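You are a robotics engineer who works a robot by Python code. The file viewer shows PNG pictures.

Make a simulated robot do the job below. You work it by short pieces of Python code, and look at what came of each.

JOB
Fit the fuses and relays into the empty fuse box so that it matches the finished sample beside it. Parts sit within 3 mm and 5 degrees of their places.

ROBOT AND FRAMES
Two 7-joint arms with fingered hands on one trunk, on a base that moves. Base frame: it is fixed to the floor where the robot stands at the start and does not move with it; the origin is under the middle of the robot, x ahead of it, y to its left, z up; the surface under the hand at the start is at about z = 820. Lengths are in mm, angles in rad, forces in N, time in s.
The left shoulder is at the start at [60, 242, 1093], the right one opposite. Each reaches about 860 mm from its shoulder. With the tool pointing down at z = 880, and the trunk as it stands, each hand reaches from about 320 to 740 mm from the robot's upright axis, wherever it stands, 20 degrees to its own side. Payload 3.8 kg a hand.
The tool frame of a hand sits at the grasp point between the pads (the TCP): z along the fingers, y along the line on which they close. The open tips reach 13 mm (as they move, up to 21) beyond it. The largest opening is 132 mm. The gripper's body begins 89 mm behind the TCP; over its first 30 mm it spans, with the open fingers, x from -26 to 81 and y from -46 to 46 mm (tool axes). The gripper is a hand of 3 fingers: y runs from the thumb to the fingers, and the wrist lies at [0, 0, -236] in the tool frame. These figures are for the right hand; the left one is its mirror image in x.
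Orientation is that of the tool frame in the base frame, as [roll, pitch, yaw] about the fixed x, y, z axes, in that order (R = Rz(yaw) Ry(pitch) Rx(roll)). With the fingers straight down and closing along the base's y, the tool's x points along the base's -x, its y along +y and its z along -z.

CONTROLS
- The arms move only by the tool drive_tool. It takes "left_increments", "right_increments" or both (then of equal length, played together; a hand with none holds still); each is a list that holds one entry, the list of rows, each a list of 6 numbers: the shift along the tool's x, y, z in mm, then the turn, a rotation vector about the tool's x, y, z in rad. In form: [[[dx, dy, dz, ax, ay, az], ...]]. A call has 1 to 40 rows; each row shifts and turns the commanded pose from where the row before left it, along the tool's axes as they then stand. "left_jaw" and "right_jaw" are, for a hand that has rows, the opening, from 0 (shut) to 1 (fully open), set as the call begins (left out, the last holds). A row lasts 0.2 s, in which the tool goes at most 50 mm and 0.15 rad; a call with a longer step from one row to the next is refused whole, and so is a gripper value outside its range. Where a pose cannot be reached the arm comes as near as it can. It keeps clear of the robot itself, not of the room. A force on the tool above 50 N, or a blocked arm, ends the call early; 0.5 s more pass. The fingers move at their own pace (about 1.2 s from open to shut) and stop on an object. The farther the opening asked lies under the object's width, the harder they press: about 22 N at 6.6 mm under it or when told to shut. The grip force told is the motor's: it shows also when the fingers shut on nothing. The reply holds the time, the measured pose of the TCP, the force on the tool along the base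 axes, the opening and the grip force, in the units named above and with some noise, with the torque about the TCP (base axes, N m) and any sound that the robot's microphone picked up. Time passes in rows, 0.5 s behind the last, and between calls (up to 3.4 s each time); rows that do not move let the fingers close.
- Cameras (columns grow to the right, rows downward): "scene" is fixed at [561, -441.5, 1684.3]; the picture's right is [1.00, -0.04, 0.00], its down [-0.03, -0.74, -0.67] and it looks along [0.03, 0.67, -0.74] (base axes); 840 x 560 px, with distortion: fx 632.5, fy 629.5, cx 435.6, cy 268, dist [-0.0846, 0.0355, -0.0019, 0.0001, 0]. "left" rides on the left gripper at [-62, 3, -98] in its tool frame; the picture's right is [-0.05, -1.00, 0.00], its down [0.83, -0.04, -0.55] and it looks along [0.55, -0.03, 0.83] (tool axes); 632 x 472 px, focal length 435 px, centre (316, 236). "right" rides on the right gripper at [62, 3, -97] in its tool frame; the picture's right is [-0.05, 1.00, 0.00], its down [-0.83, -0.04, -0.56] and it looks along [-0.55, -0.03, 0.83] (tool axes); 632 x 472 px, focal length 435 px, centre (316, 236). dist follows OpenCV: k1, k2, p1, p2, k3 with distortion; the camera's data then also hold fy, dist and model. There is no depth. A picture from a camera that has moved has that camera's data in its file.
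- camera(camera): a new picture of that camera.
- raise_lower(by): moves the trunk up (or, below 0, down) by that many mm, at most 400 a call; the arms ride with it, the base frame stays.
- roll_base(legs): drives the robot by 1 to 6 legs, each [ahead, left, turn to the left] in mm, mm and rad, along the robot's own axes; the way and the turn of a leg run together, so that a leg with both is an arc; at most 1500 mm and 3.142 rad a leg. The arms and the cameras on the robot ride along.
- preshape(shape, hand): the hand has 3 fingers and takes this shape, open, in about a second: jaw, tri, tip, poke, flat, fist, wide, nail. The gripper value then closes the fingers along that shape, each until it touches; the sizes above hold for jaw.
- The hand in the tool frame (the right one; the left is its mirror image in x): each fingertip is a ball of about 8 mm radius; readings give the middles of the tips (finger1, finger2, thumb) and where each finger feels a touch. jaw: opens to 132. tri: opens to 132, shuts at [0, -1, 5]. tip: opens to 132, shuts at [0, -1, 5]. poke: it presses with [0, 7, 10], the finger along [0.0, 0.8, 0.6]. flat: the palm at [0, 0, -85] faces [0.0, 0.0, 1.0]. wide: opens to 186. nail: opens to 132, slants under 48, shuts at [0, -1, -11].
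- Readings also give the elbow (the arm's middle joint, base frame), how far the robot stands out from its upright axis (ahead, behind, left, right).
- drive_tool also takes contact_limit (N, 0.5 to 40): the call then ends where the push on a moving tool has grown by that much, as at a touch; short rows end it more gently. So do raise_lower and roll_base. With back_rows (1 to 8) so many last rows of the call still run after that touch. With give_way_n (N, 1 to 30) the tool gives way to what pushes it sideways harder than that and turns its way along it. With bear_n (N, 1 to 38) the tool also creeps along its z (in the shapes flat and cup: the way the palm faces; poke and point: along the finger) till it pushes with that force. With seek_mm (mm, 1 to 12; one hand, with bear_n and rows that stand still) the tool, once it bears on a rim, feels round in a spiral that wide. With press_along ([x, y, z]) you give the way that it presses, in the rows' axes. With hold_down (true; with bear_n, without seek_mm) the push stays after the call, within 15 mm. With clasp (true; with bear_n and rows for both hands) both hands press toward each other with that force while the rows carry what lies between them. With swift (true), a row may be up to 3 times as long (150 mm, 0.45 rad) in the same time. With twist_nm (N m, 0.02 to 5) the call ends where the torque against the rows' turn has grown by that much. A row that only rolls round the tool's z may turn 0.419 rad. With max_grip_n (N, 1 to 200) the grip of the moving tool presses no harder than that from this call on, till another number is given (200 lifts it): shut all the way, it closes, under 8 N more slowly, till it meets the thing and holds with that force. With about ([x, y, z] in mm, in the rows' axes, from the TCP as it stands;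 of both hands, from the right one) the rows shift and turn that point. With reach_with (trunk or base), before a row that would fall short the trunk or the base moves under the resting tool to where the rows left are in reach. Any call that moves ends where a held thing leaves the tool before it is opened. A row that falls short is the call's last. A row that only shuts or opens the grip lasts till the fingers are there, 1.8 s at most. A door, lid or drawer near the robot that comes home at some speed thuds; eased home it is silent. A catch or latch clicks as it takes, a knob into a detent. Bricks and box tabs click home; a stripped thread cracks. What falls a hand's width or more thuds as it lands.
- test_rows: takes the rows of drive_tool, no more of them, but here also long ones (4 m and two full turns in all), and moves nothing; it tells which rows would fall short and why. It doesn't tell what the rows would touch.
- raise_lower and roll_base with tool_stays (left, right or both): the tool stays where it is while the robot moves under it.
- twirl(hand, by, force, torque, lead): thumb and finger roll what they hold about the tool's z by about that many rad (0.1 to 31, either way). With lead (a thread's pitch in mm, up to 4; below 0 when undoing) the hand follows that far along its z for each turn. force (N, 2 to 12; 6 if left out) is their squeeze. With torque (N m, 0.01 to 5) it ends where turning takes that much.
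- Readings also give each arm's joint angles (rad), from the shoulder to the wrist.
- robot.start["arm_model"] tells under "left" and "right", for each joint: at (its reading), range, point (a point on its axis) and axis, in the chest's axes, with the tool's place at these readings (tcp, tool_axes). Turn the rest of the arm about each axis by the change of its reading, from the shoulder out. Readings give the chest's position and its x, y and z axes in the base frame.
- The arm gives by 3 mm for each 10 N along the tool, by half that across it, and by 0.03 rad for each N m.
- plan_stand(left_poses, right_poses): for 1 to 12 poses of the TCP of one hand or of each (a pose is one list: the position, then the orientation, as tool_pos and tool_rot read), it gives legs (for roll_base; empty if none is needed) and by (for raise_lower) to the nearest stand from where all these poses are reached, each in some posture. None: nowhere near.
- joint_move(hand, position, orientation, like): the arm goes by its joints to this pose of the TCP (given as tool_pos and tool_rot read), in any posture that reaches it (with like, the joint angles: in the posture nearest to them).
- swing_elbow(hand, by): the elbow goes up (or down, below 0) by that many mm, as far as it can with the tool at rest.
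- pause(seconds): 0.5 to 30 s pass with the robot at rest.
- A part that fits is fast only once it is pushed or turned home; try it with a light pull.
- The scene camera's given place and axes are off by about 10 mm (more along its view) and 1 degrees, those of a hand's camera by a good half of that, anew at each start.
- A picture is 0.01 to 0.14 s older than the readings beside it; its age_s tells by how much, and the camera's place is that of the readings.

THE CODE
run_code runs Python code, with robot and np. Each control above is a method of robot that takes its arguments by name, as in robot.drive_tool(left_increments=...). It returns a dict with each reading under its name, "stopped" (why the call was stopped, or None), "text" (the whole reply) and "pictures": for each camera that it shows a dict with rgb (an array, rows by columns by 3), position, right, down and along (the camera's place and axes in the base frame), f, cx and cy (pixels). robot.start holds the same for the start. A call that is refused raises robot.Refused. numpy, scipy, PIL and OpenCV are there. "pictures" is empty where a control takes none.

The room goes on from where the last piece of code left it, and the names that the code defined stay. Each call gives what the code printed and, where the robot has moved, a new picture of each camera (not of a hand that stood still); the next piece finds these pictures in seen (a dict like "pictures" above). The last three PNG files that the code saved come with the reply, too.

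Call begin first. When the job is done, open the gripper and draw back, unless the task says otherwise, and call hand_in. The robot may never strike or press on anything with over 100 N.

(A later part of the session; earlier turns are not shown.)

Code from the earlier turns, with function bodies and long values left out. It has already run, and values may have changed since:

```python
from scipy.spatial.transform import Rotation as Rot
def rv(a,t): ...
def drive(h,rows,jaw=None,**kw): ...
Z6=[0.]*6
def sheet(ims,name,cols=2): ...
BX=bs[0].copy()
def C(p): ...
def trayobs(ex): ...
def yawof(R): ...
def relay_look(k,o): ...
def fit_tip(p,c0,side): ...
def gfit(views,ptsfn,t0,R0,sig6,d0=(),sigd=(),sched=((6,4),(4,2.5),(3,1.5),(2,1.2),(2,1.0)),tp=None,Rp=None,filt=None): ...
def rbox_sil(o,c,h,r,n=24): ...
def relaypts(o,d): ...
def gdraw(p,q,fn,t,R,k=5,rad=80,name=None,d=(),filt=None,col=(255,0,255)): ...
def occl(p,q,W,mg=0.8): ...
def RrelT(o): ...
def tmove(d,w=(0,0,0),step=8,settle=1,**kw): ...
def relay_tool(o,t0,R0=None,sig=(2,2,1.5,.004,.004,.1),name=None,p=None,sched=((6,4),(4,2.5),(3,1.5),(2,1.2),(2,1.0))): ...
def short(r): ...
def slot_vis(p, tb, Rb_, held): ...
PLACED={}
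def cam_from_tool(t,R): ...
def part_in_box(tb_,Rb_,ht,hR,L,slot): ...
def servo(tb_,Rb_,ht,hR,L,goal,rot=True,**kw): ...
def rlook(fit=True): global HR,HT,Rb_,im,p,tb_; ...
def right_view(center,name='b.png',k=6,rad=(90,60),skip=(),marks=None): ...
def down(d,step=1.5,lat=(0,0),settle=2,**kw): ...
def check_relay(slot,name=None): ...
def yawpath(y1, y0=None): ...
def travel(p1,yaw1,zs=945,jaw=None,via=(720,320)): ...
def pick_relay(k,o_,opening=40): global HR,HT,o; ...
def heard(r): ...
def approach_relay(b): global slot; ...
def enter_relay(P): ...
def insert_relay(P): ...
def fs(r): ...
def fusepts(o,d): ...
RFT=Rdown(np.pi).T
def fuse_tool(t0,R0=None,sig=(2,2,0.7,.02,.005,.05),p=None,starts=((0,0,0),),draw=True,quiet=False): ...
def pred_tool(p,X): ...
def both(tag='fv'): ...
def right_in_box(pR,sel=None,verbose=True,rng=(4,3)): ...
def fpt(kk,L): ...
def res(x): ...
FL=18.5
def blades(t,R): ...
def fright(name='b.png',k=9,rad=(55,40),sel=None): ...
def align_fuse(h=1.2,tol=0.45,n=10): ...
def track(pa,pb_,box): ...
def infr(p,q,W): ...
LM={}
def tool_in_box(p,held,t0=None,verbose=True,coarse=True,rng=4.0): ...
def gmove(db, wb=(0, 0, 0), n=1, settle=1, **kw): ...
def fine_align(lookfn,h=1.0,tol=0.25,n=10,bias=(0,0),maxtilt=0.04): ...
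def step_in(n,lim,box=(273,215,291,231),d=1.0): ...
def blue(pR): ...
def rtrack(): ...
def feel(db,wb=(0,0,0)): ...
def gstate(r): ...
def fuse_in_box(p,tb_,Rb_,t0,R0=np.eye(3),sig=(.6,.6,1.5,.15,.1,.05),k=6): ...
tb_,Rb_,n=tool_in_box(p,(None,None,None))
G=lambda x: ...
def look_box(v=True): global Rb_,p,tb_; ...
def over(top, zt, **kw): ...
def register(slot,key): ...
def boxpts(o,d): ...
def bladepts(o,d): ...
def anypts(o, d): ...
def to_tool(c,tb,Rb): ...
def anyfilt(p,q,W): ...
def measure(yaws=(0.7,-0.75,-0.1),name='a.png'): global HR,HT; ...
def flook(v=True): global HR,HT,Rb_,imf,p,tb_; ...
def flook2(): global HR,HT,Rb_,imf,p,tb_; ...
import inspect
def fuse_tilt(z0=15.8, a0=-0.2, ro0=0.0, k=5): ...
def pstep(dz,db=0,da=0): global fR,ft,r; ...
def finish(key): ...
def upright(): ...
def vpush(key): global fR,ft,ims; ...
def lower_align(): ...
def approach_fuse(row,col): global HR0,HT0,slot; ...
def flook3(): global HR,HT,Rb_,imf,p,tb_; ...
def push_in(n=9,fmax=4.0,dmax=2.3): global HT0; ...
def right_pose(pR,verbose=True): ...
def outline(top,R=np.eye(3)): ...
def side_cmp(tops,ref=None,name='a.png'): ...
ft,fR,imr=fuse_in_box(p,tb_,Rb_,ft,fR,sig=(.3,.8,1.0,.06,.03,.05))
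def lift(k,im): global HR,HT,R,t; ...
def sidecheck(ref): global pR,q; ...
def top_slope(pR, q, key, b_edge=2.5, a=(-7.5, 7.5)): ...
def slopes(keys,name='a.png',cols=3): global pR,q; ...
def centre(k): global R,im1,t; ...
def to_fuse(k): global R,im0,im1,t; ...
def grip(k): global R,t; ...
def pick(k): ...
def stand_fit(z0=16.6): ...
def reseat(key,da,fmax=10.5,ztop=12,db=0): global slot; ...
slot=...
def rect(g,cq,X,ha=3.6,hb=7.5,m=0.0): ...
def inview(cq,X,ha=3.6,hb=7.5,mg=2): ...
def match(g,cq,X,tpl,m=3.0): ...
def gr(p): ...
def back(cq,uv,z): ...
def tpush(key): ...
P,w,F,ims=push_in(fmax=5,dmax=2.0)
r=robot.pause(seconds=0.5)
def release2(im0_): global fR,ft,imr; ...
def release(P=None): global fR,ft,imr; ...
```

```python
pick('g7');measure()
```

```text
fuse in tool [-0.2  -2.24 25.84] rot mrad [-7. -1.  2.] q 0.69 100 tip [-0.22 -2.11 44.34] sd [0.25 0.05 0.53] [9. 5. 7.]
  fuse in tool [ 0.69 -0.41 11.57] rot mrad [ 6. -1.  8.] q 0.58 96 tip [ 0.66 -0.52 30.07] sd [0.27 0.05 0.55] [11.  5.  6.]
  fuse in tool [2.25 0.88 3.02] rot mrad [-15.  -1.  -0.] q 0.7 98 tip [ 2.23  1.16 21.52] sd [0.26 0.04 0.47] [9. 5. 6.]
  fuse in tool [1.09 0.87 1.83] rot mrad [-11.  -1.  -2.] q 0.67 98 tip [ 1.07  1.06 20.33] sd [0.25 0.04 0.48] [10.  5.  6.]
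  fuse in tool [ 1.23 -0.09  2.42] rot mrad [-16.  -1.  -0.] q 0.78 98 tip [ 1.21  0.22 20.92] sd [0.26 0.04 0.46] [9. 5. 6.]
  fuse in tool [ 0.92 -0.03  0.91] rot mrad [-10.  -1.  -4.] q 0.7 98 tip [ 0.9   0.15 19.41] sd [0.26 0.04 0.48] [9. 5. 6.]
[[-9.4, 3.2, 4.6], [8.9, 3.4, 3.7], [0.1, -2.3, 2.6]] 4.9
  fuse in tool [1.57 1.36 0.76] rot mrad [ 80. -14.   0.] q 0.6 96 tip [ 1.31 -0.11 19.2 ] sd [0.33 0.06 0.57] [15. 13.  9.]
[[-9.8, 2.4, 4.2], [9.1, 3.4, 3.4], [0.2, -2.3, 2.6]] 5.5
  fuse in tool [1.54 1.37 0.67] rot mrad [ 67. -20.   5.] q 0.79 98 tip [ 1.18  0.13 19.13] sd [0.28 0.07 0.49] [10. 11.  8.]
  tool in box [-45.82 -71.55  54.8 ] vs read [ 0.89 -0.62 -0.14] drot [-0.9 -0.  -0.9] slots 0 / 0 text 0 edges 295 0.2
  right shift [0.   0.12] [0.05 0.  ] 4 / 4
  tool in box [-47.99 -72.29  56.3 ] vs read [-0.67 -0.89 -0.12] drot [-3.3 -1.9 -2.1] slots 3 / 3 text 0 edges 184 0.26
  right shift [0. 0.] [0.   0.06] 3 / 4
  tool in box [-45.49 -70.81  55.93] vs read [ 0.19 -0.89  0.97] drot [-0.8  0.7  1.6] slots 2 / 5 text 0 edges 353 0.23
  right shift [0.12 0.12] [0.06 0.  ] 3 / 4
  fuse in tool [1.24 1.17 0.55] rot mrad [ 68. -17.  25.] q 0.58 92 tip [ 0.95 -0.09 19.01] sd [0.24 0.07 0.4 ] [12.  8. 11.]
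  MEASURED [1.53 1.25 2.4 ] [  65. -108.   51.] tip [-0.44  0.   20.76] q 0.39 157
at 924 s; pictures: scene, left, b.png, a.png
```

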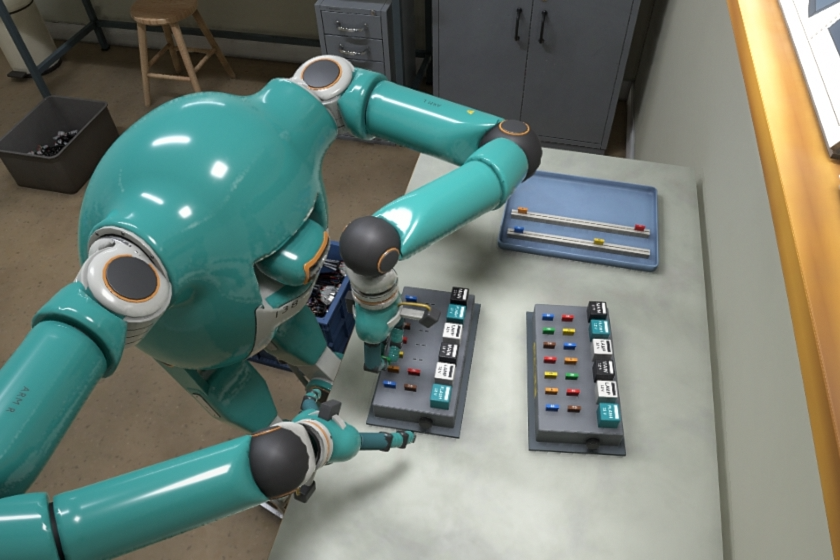

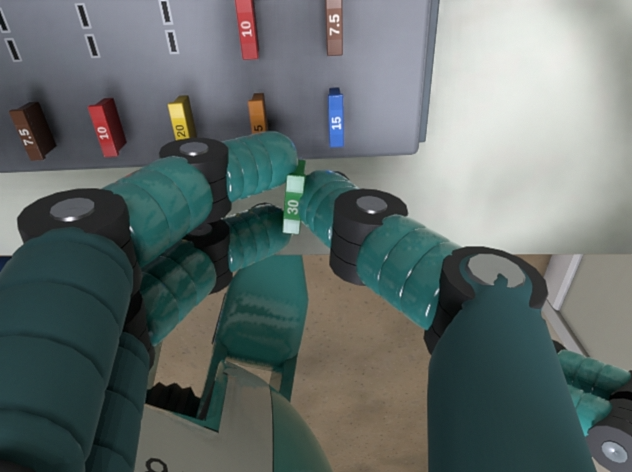

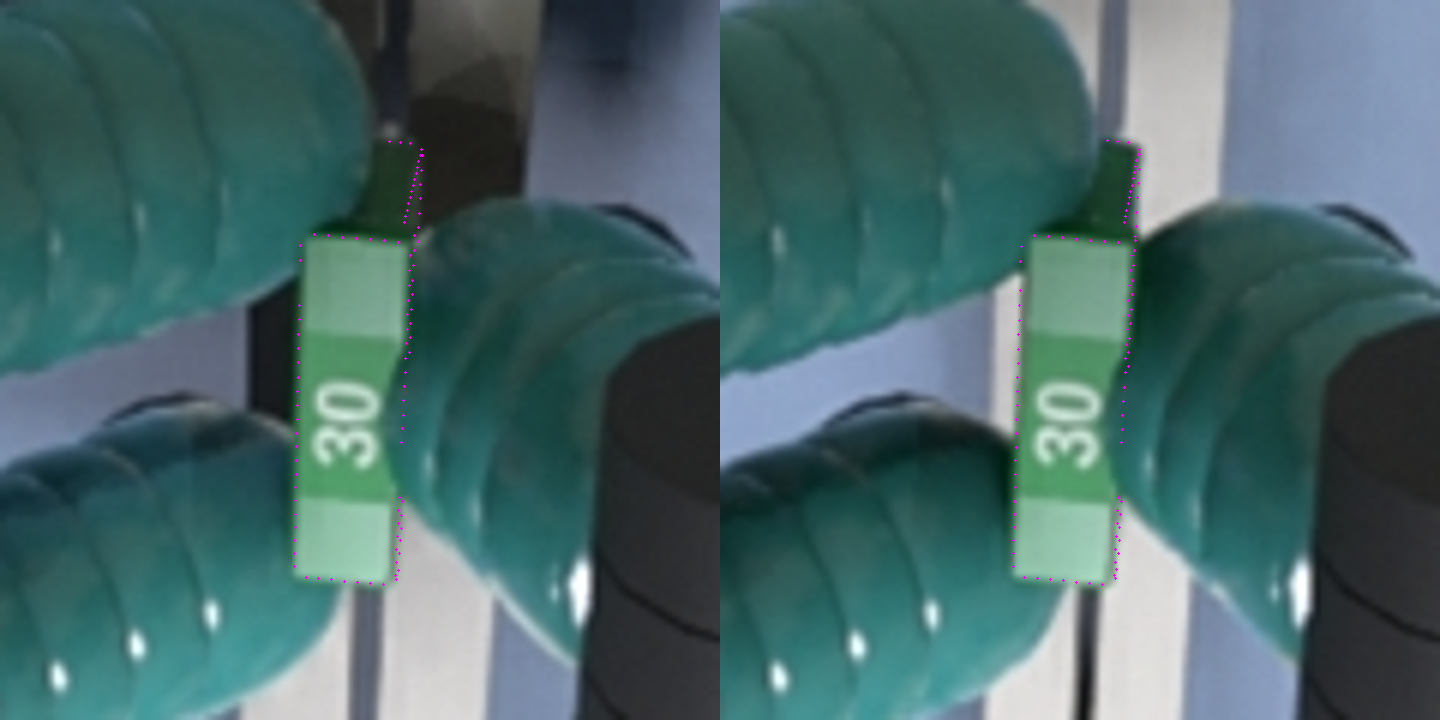

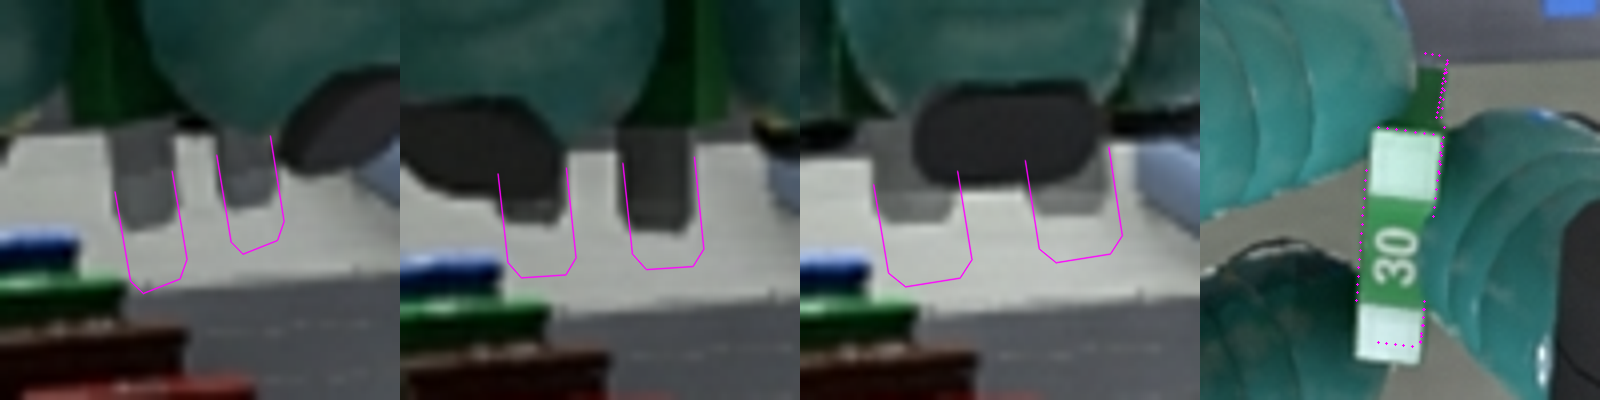

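```python
s_=inspect.getsource(measure)
s_=s_.replace("    best=None\n","    best=None;t0=t0-[0.95,0,1.5]\n").replace("if best is None or o_[3]['cost']<best[3]['cost']:best=o_","if best is None or o_[3]['q']>best[3]['q']:best=o_").replace("(0,0,1),(0,0,-1)","(0.4,0,0.6),(-0.4,0,-0.6)").replace("(1.5,1.5,1.5,.08,.08,.06)","(1.0,1.5,1.0,.08,.05,.06)")
s_=s_.replace("sheet(ims,name,4);return inf","sheet(ims,name,4);assert np.abs(HT-t0).max()<1.1;return inf")
exec(s_);MS=s_
HT,HR=np.array([1.24,1.17,0.55]),Rot.from_rotvec([.068,-.017,.025]).as_matrix()@RFT
measure()
```

```text
tool in box [-46.22 -72.28  57.  ] vs read [ 1.11 -0.76 -0.52] drot [-1.3  1.   0.5] slots 0 / 0 text 0 edges 301 0.19
  right shift [0.   0.12] [0.   0.05] 4 / 4
  tool in box [-45.51 -73.09  56.38] vs read [-0.2  -1.08  0.27] drot [ 0.2 -2.8 -1. ] slots 1 / 1 text 0 edges 193 0.21
  right shift [0. 0.] [0.   0.06] 3 / 4
  tool in box [-45.8  -72.8   57.35] vs read [-0.08 -1.05 -0.62] drot [-3. -1.  2.] slots 2 / 4 text 0 edges 359 0.23
  right shift [0.   0.12] [0.06 0.06] 3 / 4
  fuse in tool [1.14 1.14 0.42] rot mrad [ 60. -14.  37.] q 0.58 88 tip [ 0.9   0.03 18.89] sd [0.24 0.07 0.41] [13.  8. 11.]
  MEASURED [ 0.43  1.1  -0.54] [58. 12. 38.] tip [ 0.68  0.03 17.93] q 0.49 128
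at 930 s; pictures: scene, a.png
```

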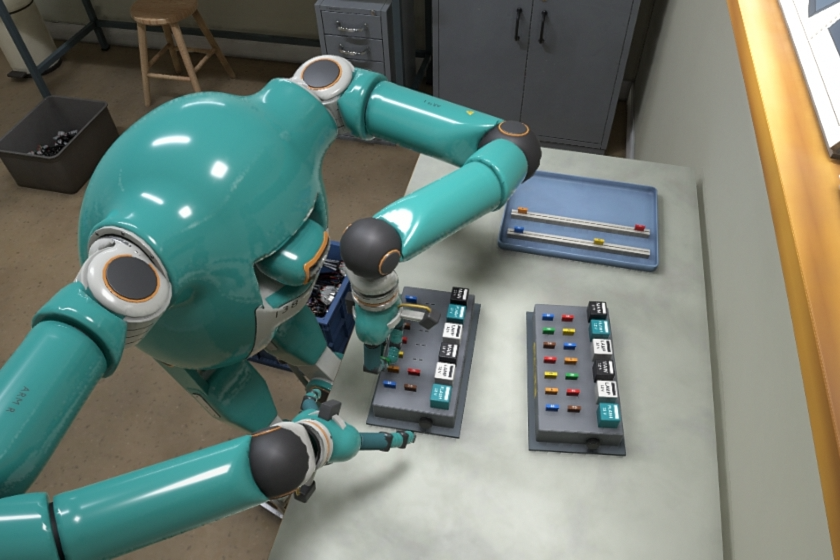

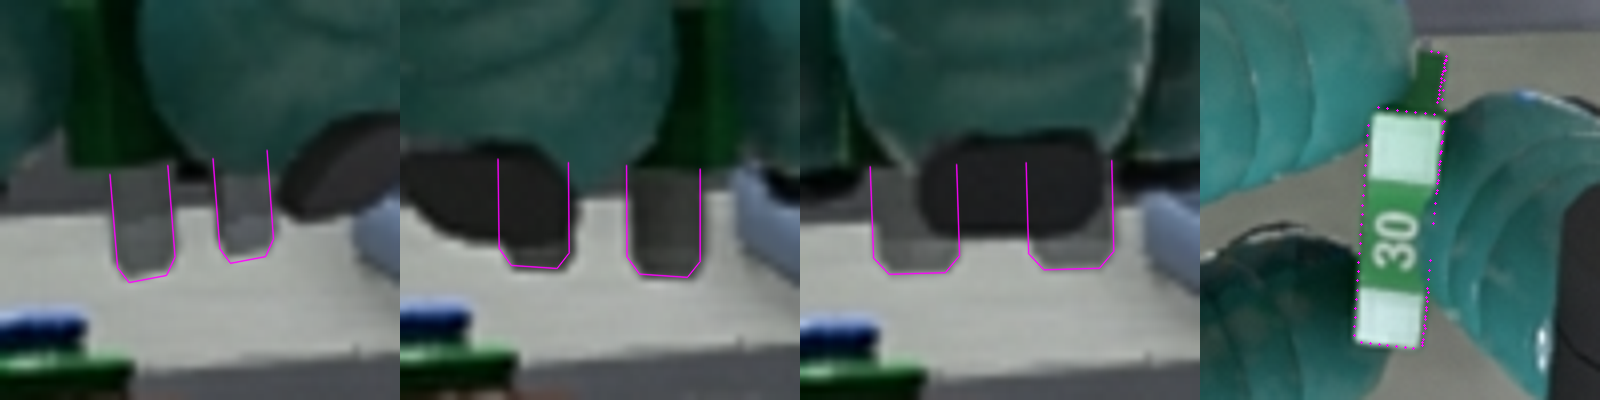

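```python
P=approach_fuse(1,4)
assert np.abs(P-slot)[:2].max()<0.6
P,w,F,ims=push_in(fmax=5,dmax=2.0)
sheet(ims[-3:],'b.png',3);sidecheck('F1_5')
```

```text
tool in box [ -5.7  -29.34  34.66] vs read [ 0.69 -0.45  0.59] drot [-0.   3.1  0.4] slots 3 / 3 text 4 edges 129 0.12
  TIP [-0.33 -0.2  16.76] rot [12.  3.  1.] | hand drift [ 0.11 -0.13 -0.  ] [-13.  -2.   3.] q 0.52 slots 7 e 0.12
  tool in box [ -5.7  -29.34  34.66] vs read [ 0.69 -0.45  0.59] drot [-0.   3.1  0.4] slots 3 / 3 text 4 edges 129 0.12
  TIP [-0.33 -0.2  16.76] rot [13.  3. -0.] | hand drift [ 0.11 -0.13 -0.  ] [-13.  -2.   4.] q 0.54 slots 7 e 0.12
  tool in box [ -5.57 -29.02  25.75] vs read [ 0.98  0.5  -0.15] drot [1.2 1.9 3.5] slots 3 / 3 text 4 edges 143 0.15
  TIP [-0.13 -0.31  7.85] rot [-10.   2.  -8.] | hand drift [ 0.06 -0.15 -0.01] [11. -2. 12.] q 0.49 slots 7 e 0.15
  TIP [-0.24 -0.3   3.44] rot [-10.   2. -10.] | hand drift [ 0.06 -0.1  -0.  ] [11. -2. 14.] q 0.56 slots 6 e 0.14
  TIP [ 0.12 -0.11  2.33] rot [ -1. -13.  -2.] | hand drift [ 0.05 -0.09 -0.  ] [13. -2. 15.] q 0.48 slots 6 e 0.13
  TIP [0.22 0.25 1.32] rot [  5. -14.   1.] | hand drift [ 0.09 -0.06 -0.  ] [ 7. -2. 11.] q 0.44 slots 6 e 0.15
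  TOP [-0.1  0.  19. ] TIP [ 0.3 -0.1  0.5] rot [ -8. -25.  -3.] | drift [ 0.  -0.  -0.1] q 0.48 tool [ 0.5 -0.9 18.3] F [-0.1 -0.2  0.1] [] 
  TOP [-0.1  0.5 18.7] TIP [0.3 0.7 0.2] rot [ 15. -26.   3.] | drift [0.  0.2 0.3] q 0.38 tool [ 0.5 -0.7 18.4] F [ 0.5 -0.2  0.8] [] 
  TOP [-0.1  0.5 17.5] TIP [ 0.3  0.7 -1. ] rot [ 12. -25.   1.] | drift [0.  0.2 0.2] q 0.4 tool [ 0.5 -0.7 17. ] F [0.  0.5 2.1] [] 
  TOP [ 0.4  0.6 17. ] TIP [ 0.7  0.8 -1.5] rot [  9. -13.   2.] | drift [-0.   0.2 -0.1] q 0.41 tool [ 1.  -0.6 16.2] F [-0.5  0.1  3.1] [] 
  TOP [ 0.3  0.5 16.7] TIP [ 0.6  0.7 -1.8] rot [ 13. -19.   1.] | drift [ 0.   0.2 -0.3] q 0.37 tool [ 0.9 -0.6 15.8] F [-0.5  0.4  4.4] [] 
  TOP [ 0.5  0.3 16.5] TIP [ 0.7  0.6 -2. ] rot [ 12. -13.   2.] | drift [-0.   0.1 -0.8] q 0.45 tool [ 1.1 -0.7 15.1] F [-0.9  0.3  6. ] [] 
  right shift [-0.62 -0.12] [0.12 0.06] 3 / 4
at 939 s; pictures: scene, left, b.png, a.png
```

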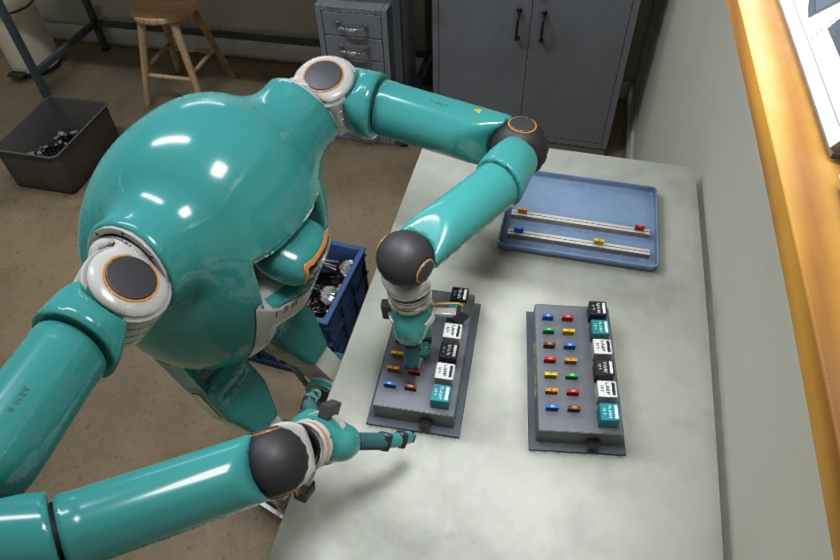

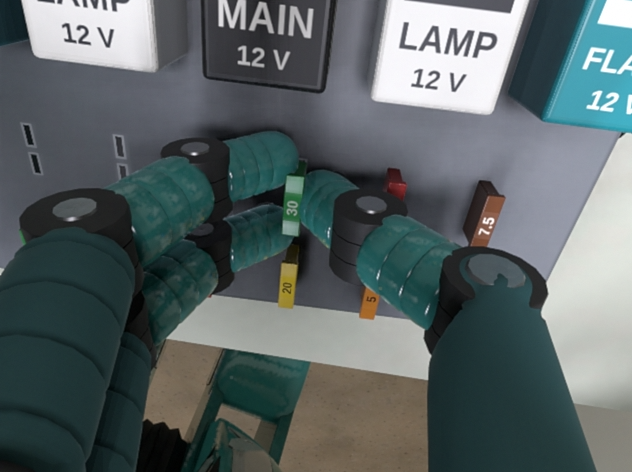

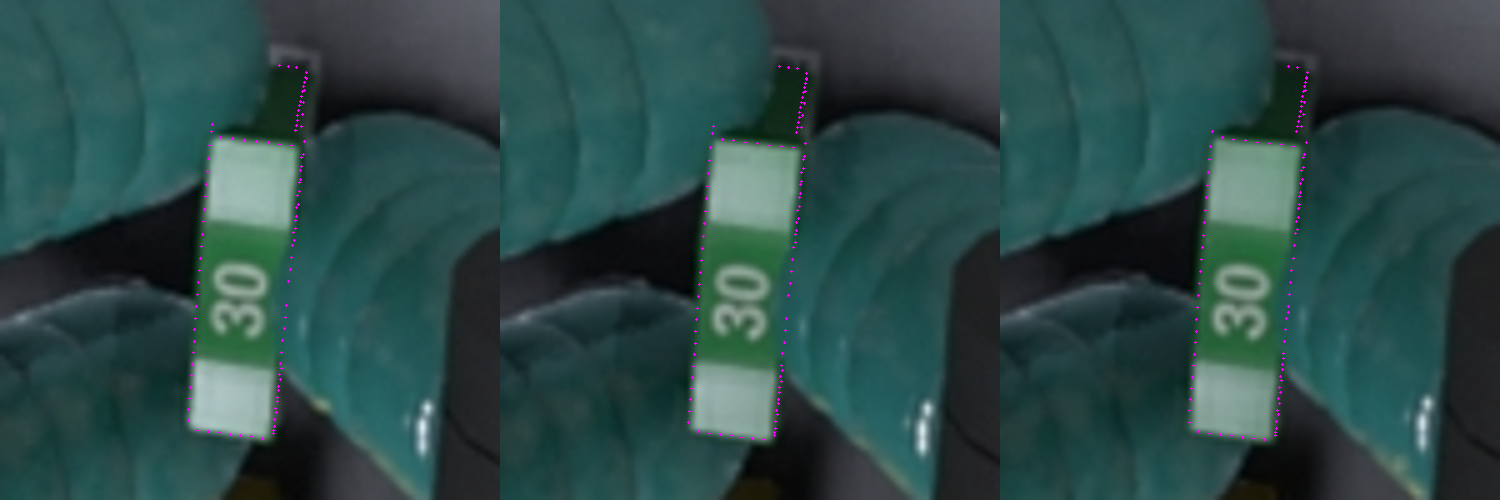

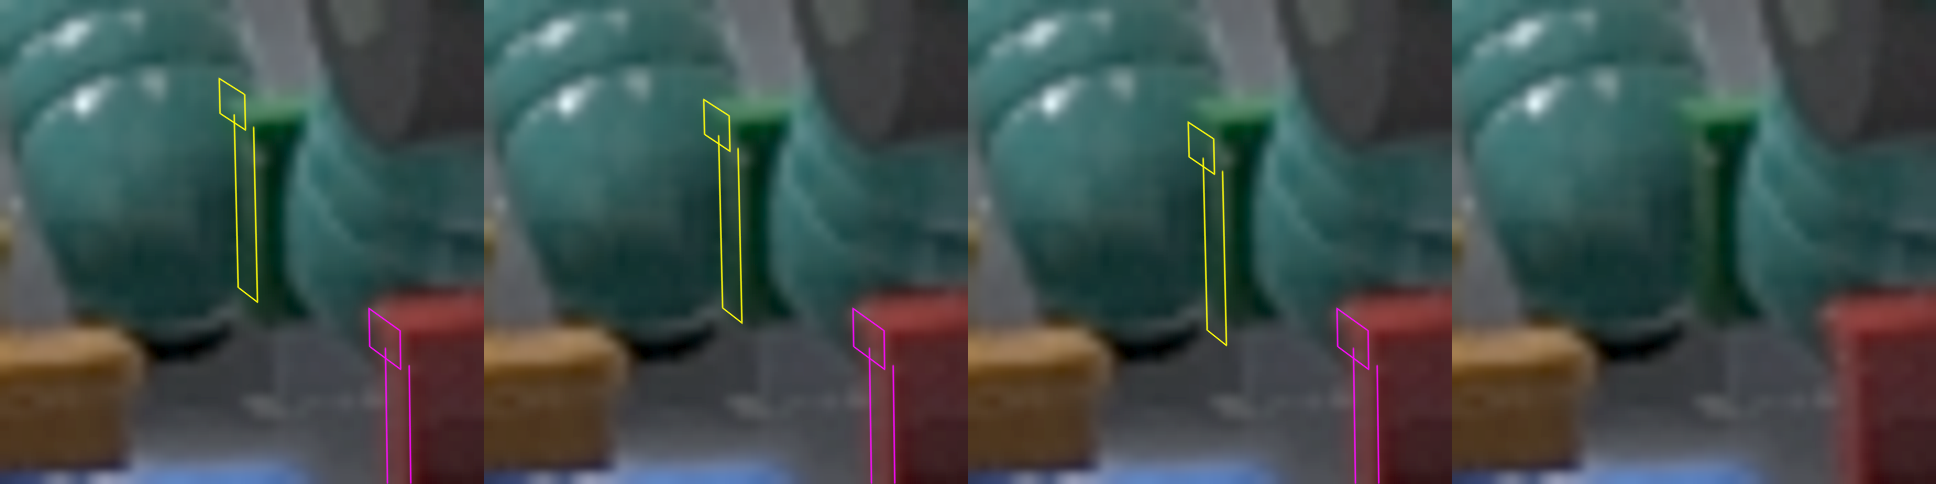

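```python
release();tpush('F1_4');slopes(['F1_5','F1_4'],name='c.png',cols=2)
```

```text
touch None 7.5
  tool in box [ -4.12 -28.53  15.01] vs read [-0.42 -0.81 -0.31] drot [-0.8  1.3  0.9] slots 2 / 3 text 3 edges 156 0.13
  stands: top [ 0.03  0.68 15.57] tip [-0.04 -0.2  -2.91] rot [-48.   4.   2.] q 0.54 127
  tool in box [ -4.59 -28.74  32.82] vs read [-0.13 -1.37  0.64] drot [-0.3  1.6  0.1] slots 2 / 4 text 4 edges 165 0.15
  stands: top [ 0.03  0.68 15.33] tip [ 0.17  0.37 -3.16] rot [-17.  -7. -13.] q 0.56 124
  tips [[-11.7, 4.0, 4.5], [12.0, 5.1, 4.7], [-0.4, -6.9, 3.5]]
  start offset [-0.16 -0.3  -0.34]
  F [0.8 0.9 6.2] tool [-0.5  8.3 29.4] thumb y -3.8 off 4.8 [None, None, [-1.7, -4.8, 10.3]] []
  tool in box [ -5.85 -24.68  52.3 ] vs read [ 0.22 -0.94 -1.14] drot [-0.4  1.2 -1.6] slots 3 / 6 text 4 edges 181 0.14
  fuse top - slot [-1.24  1.62 12.61] rot [-70. -28.  -7.] q 0.57 124 sd [0.24 0.06 0.63]
Traceback (most recent call last):
  File "code157", line 1, in <module>
    release();tpush('F1_4');slopes(['F1_5','F1_4'],name='c.png',cols=2)
              ~~~~~^^^^^^^^
AssertionError
at 950 s; pictures: scene, left, a.png, b.png
```

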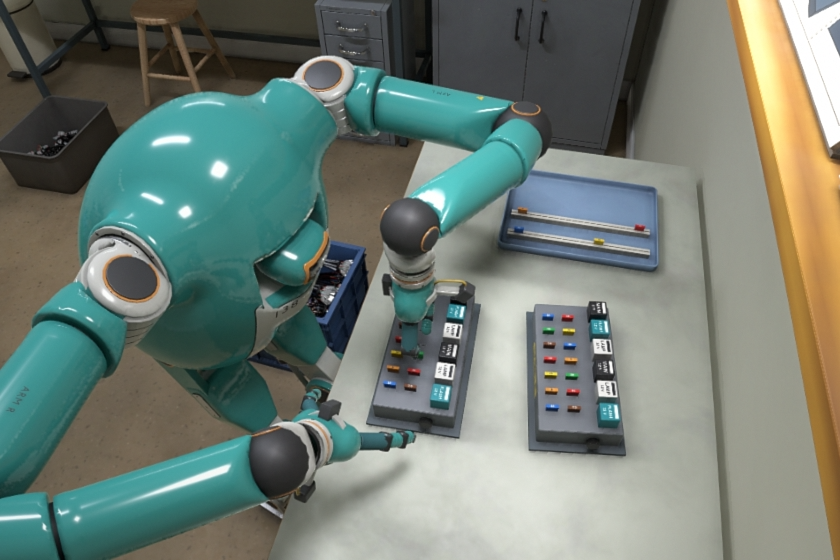

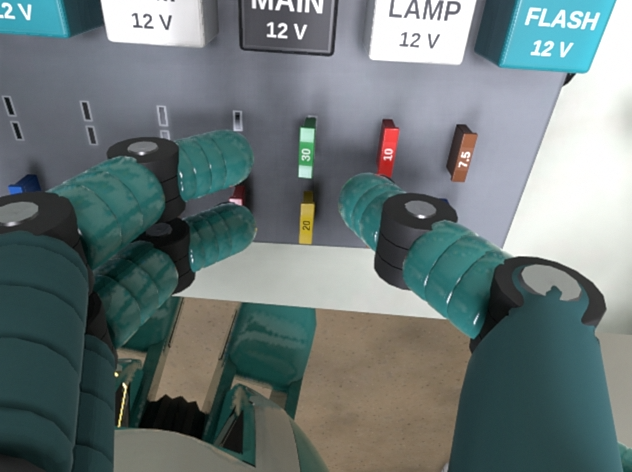

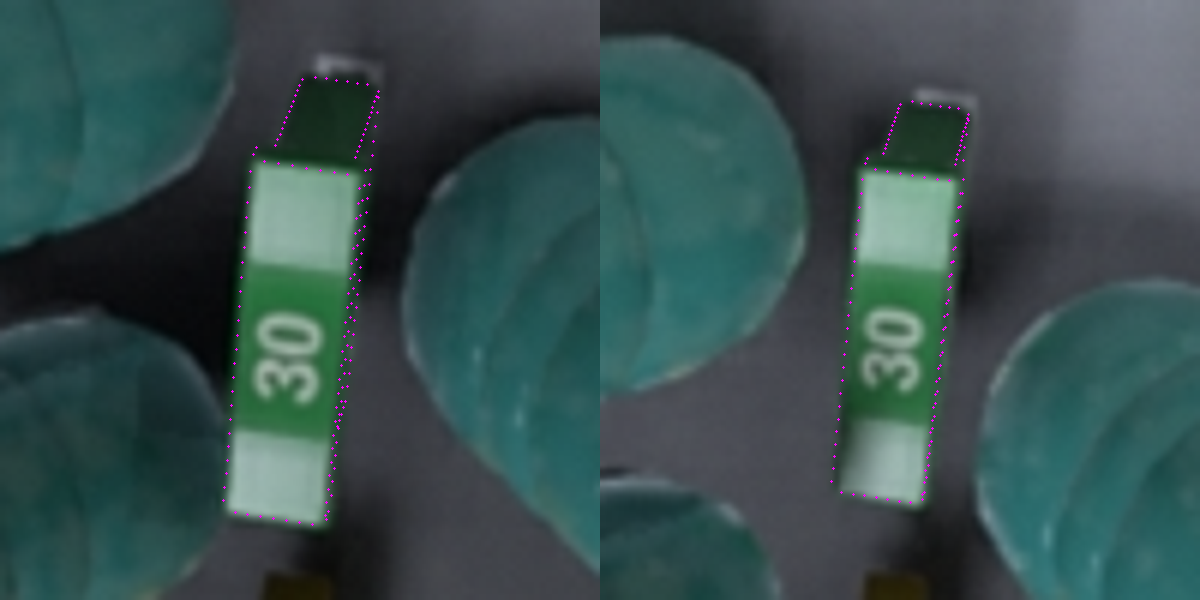

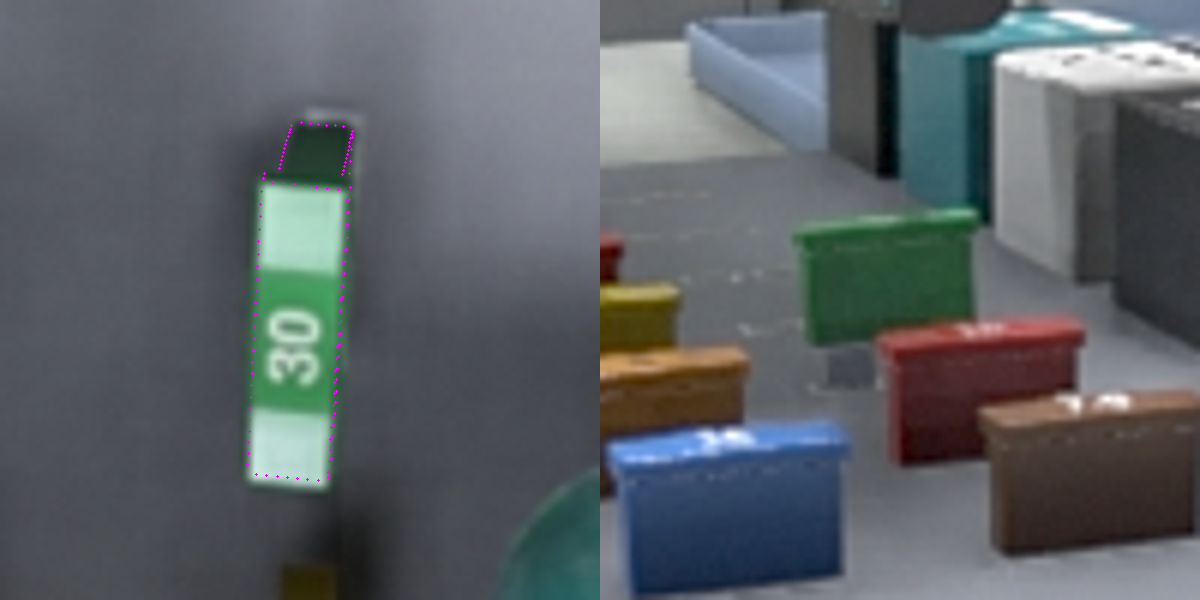

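```python
def tpush(key,ztop=17.5):
    LM.pop(key,None);PLACED.pop(key,None);f=ft-slot
    over(slot+[0,5+1.3*f[1],ztop],19);r=drive('left',[Z6]*4,jaw=0,max_grip_n=1.5);tp=np.array(r['left_fingertips']);th=tp[2];print('  tips',tp.tolist());assert -8.5<th[1]<-2.5
    fin=slot+[0.3*f[0]+0.5*th[0]+0.2,-th[1]-0.3,0];goal=fin+[0,1.2*f[1],ztop+15.3]
    for i in range(6):
        look_box(False);e=goal-tb_
        if i and abs(e[0])<0.6 and abs(e[1])<0.7 and abs(e[2])<1:break
        gmove(e*(1 if i<2 else 0.7),n=2,settle=2,contact_limit=4)
    print('  start offset',e)
    d=0;dz=1.2;sn=False;touch=False
    for i in range(24):
        r=gmove([0,d,-dz],settle=3);F=rv([0,0,1],BX[3]).T@np.array(r['left_mean force']);look_box(False);sn=sn or bool(heard(r));ty=r['left_fingertips'][2][1];eb=(tb_-slot)[1]+ty+0.3;touch=touch or F[2]>1.2
        d=-np.clip(0.7*eb,-1.2,1.2) if abs(eb)>0.6 and touch else 0;dz=0.0 if touch and abs(eb)>1.8 and F[2]>2.5 and not sn else 1.1
        print('  F',F.round(1),'tool',(tb_-slot).round(1),'thumb y',ty,'off',round(eb,1),r.get('left_touch'),heard(r))
        if (sn and F[2]>10.8) or F[2]>14 or np.hypot(F[0],F[1])>4.5 or (abs(eb)>4.5 and F[2]>3):break
    down(-4,step=2,settle=0);gmove([0,-4,5],n=2,settle=0);down(-16,step=8,jaw=24/132,max_grip_n=200,settle=3)
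    t,R,im=register(slot,key);pR,im2=right_view(slot+[0,0,9],name=None,k=6,rad=(50,50));sheet([im,G(im2)],'b.png')
    LM[key]=(slot+[0,0,11.7],np.eye(3));assert sn and abs(t[2]-11.7)<1.0 and np.abs(t-slot)[:2].max()<0.8
LM.pop('F1_4');PLACED.pop('F1_4');look_box();ft,fR,imr=stand_fit(16.8);sheet([imr],'a.png',1)
assert abs((ft-slot)[1])<2.6
tpush('F1_4');slopes(['F1_5','F1_4'],name='c.png',cols=2)
```

```text
tool in box [ -5.85 -24.68  52.31] vs read [ 0.22 -0.94 -1.14] drot [-0.4  1.2 -1.6] slots 3 / 6 text 4 edges 181 0.15
  stands: top [-0.14  1.63 15.85] tip [ 0.36 -0.35 -2.53] rot [-107.  -27.    4.] q 0.59 124
  tips [[-11.6, 5.3, 4.8], [11.8, 5.5, 5.6], [-0.6, -7.8, 3.9]]
  start offset [-0.   -0.32 -0.51]
  F [-0.1 -0.1 -0. ] tool [-0.   9.8 31.8] thumb y -6.4 off 3.7 None []
  F [ 0.1 -0.2  0.4] tool [-0.1  9.7 31. ] thumb y -6.4 off 3.6 [None, None, [-1.5, -3.2, 9.0]] []
  F [0.7 0.  1.8] tool [-0.   9.9 30.7] thumb y -4.1 off 6.1 [None, None, [-0.9, -3.9, 11.2]] []
  F [0.  0.7 4.2] tool [ 0.   9.2 30.2] thumb y -3.9 off 5.6 [None, None, [-1.1, -4.0, 10.4]] []
  tool in box [ -5.64 -23.65  53.78] vs read [-0.24 -0.05 -0.06] drot [-0.3  1.2 -0.1] slots 3 / 6 text 4 edges 181 0.15
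  fuse top - slot [-1.19  2.38 12.65] rot [-129.  -23.    1.] q 0.54 149 sd [0.24 0.06 0.63]
Traceback (most recent call last):
  File "code158", line 21, in <module>
    tpush('F1_4');slopes(['F1_5','F1_4'],name='c.png',cols=2)
    ~~~~~^^^^^^^^
  File "code158", line 18, in tpush
    LM[key]=(slot+[0,0,11.7],np.eye(3));assert sn and abs(t[2]-11.7)<1.0 and np.abs(t-slot)[:2].max()<0.8
                                               ^^^^^^^^^^^^^^^^^^^^^^^^^^^^^^^^^^^^^^^^^^^^^^^^^^^^^^^^^^
AssertionError
at 962 s; pictures: scene, a.png, b.png
```

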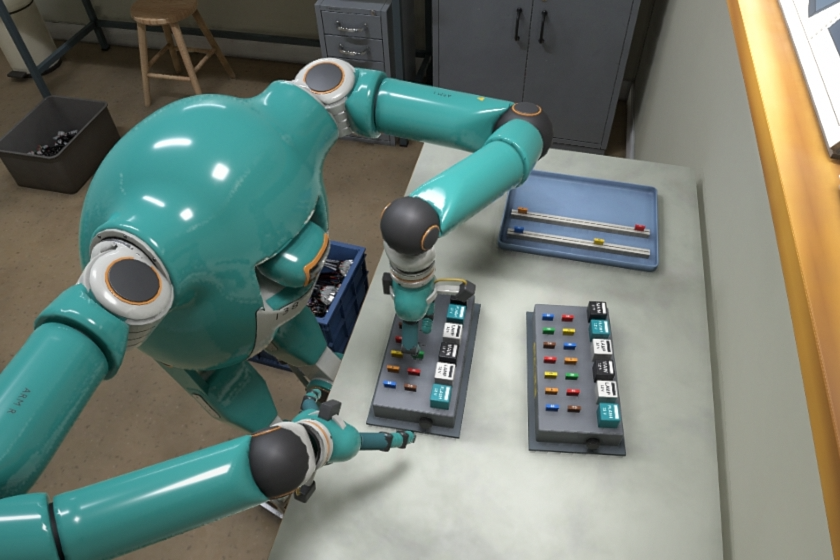

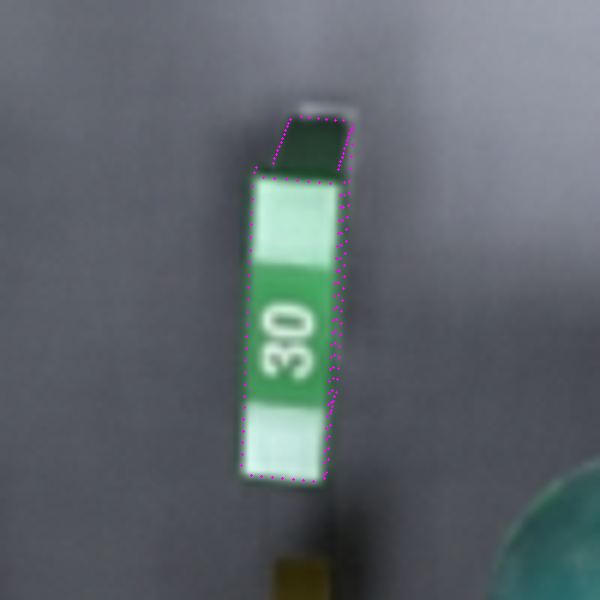

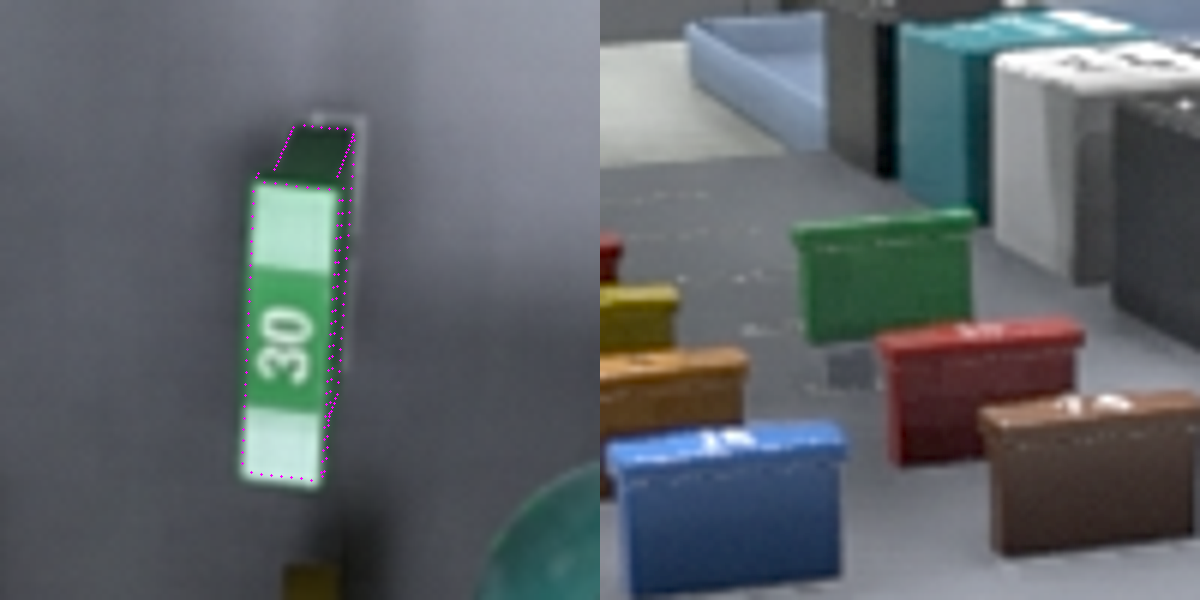

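```python
def tpush(key,ztop=17.5):
    LM.pop(key,None);PLACED.pop(key,None);f=ft-slot
    over(slot+[0,12+1.2*f[1],ztop],20);r=drive('left',[Z6]*6,jaw=8/132,max_grip_n=200);tp=np.array(r['left_fingertips']);th=tp[2];print('  tips',tp.tolist());assert -14.5<th[1]<-10
    fin=slot+[0.3*f[0]+0.2,-th[1]-0.3,0];goal=fin+[0,1.1*f[1],ztop+15.8]
    for i in range(6):
        look_box(False);e=goal-tb_
        if i and abs(e[0])<0.6 and abs(e[1])<0.7 and abs(e[2])<1:break
        gmove(e*(1 if i<2 else 0.7),n=2,settle=2,contact_limit=4)
    print('  start offset',e)
    d=0;dz=1.2;sn=False;touch=False
    for i in range(24):
        r=gmove([0,d,-dz],settle=3);F=rv([0,0,1],BX[3]).T@np.array(r['left_mean force']);look_box(False);sn=sn or bool(heard(r));ty=r['left_fingertips'][2][1];eb=(tb_-slot)[1]+ty+0.3;touch=touch or F[2]>1.2
        d=-np.clip(0.7*eb,-1.2,1.2) if abs(eb)>0.6 and touch else 0;dz=0.0 if touch and abs(eb)>1.8 and F[2]>2.5 and not sn else 1.1
        print('  F',F.round(1),'tool',(tb_-slot).round(1),'thumb y',ty,'off',round(eb,1),r.get('left_touch'),heard(r))
        if (sn and F[2]>10.8) or F[2]>14 or np.hypot(F[0],F[1])>4.5 or (abs(eb)>4.8 and F[2]>3):break
    down(-8,step=2,settle=0);gmove([0,-11,6],n=2,settle=0);down(-12,step=8,jaw=24/132,max_grip_n=200,settle=3)
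    t,R,im=register(slot,key);pR,im2=right_view(slot+[0,0,9],name=None,k=6,rad=(50,50));sheet([im,G(im2)],'b.png')
    LM[key]=(slot+[0,0,11.7],np.eye(3));assert sn and abs(t[2]-11.7)<1.0 and np.abs(t-slot)[:2].max()<0.8
LM.pop('F1_4');PLACED.pop('F1_4');look_box();ft,fR,imr=stand_fit(16.8);sheet([imr],'a.png',1)
assert abs((ft-slot)[1])<2.8
tpush('F1_4');slopes(['F1_5','F1_4'],name='c.png',cols=2)
```

```text
tool in box [ -5.64 -23.65  53.78] vs read [-0.24 -0.05 -0.06] drot [-0.3  1.2 -0.1] slots 3 / 6 text 4 edges 181 0.14
  stands: top [-0.13  2.41 15.74] tip [ 0.3   0.01 -2.6 ] rot [-130.  -23.   -1.] q 0.59 149
  tips [[-11.8, 11.4, 5.8], [12.0, 12.0, 5.5], [0.0, -13.5, 3.7]]
  start offset [0.41 0.67 0.49]
  F [-0.2 -0.1 -0. ] tool [ 0.1 15.3 32. ] thumb y -13.5 off 2.1 None []
  F [-0.1  0.4  0.6] tool [ 0.1 15.3 31.3] thumb y -13.5 off 2.1 [None, None, [-5.0, -15.5, 14.3]] []
  F [0.2 0.2 2. ] tool [ 0.1 15.3 31.1] thumb y -13.5 off 2.1 [None, None, [-3.2, -14.4, 14.7]] []
  F [0.2 0.  5.4] tool [ 0.  14.  31.2] thumb y -14.1 off 0.2 [None, None, [0.6, -15.4, 14.6]] []
  F [-0.7 -0.4  7. ] tool [-0.1 13.  30.1] thumb y -12.3 off 1.0 [None, None, [-0.4, -14.6, 14.2]] []
  F [-1.4 -0.9  7.1] tool [ 0.1 12.5 29.7] thumb y -14.4 off -1.6 [None, None, [3.2, -15.8, 15.5]] []
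  F [-1.5 -0.6  8.4] tool [ 0.1 13.2 29. ] thumb y -11.7 off 1.8 [None, None, [2.0, -13.4, 14.8]] []
  F [-0.4 -0.5  7. ] tool [ 0.  12.5 28. ] thumb y -12.8 off 0.0 [None, None, [0.2, -14.8, 14.4]] []
  F [ 0.1 -0.6  7.2] tool [-0.1 12.1 27. ] thumb y -12.8 off -0.4 [None, None, [-1.3, -15.8, 15.0]] ['heard: snap']
  F [0.1 0.1 6.6] tool [-0.1 12.1 26.8] thumb y -13.1 off -0.7 [None, None, [-2.1, -15.2, 15.4]] []
  F [ 0.8 -0.6  7.2] tool [-0.2 12.7 25.5] thumb y -13.2 off -0.2 [None, None, [-1.1, -15.8, 14.2]] []
  F [ 0.6 -1.1 10.4] tool [-0.1 11.9 25.2] thumb y -11.3 off 0.9 [None, None, [-1.0, -13.8, 14.1]] []
  F [ 0.1 -0.9 12.1] tool [ 0.  12.1 25.4] thumb y -12.9 off -0.5 [None, None, [-0.2, -13.9, 14.3]] []
  tool in box [ -5.73 -26.6   46.58] vs read [ 1.12 -0.74  0.27] drot [-0.1 -0.1  0.8] slots 1 / 3 text 4 edges 186 0.16
  fuse top - slot [ 0.03 -0.09 11.35] rot [0. 1. 2.] q 0.86 96 sd [0.23 0.05 0.52]
  right shift [-0.12 -0.25] [0.1  0.06] 3 / 4
at 982 s; pictures: scene, left, a.png, b.png, c.png
```

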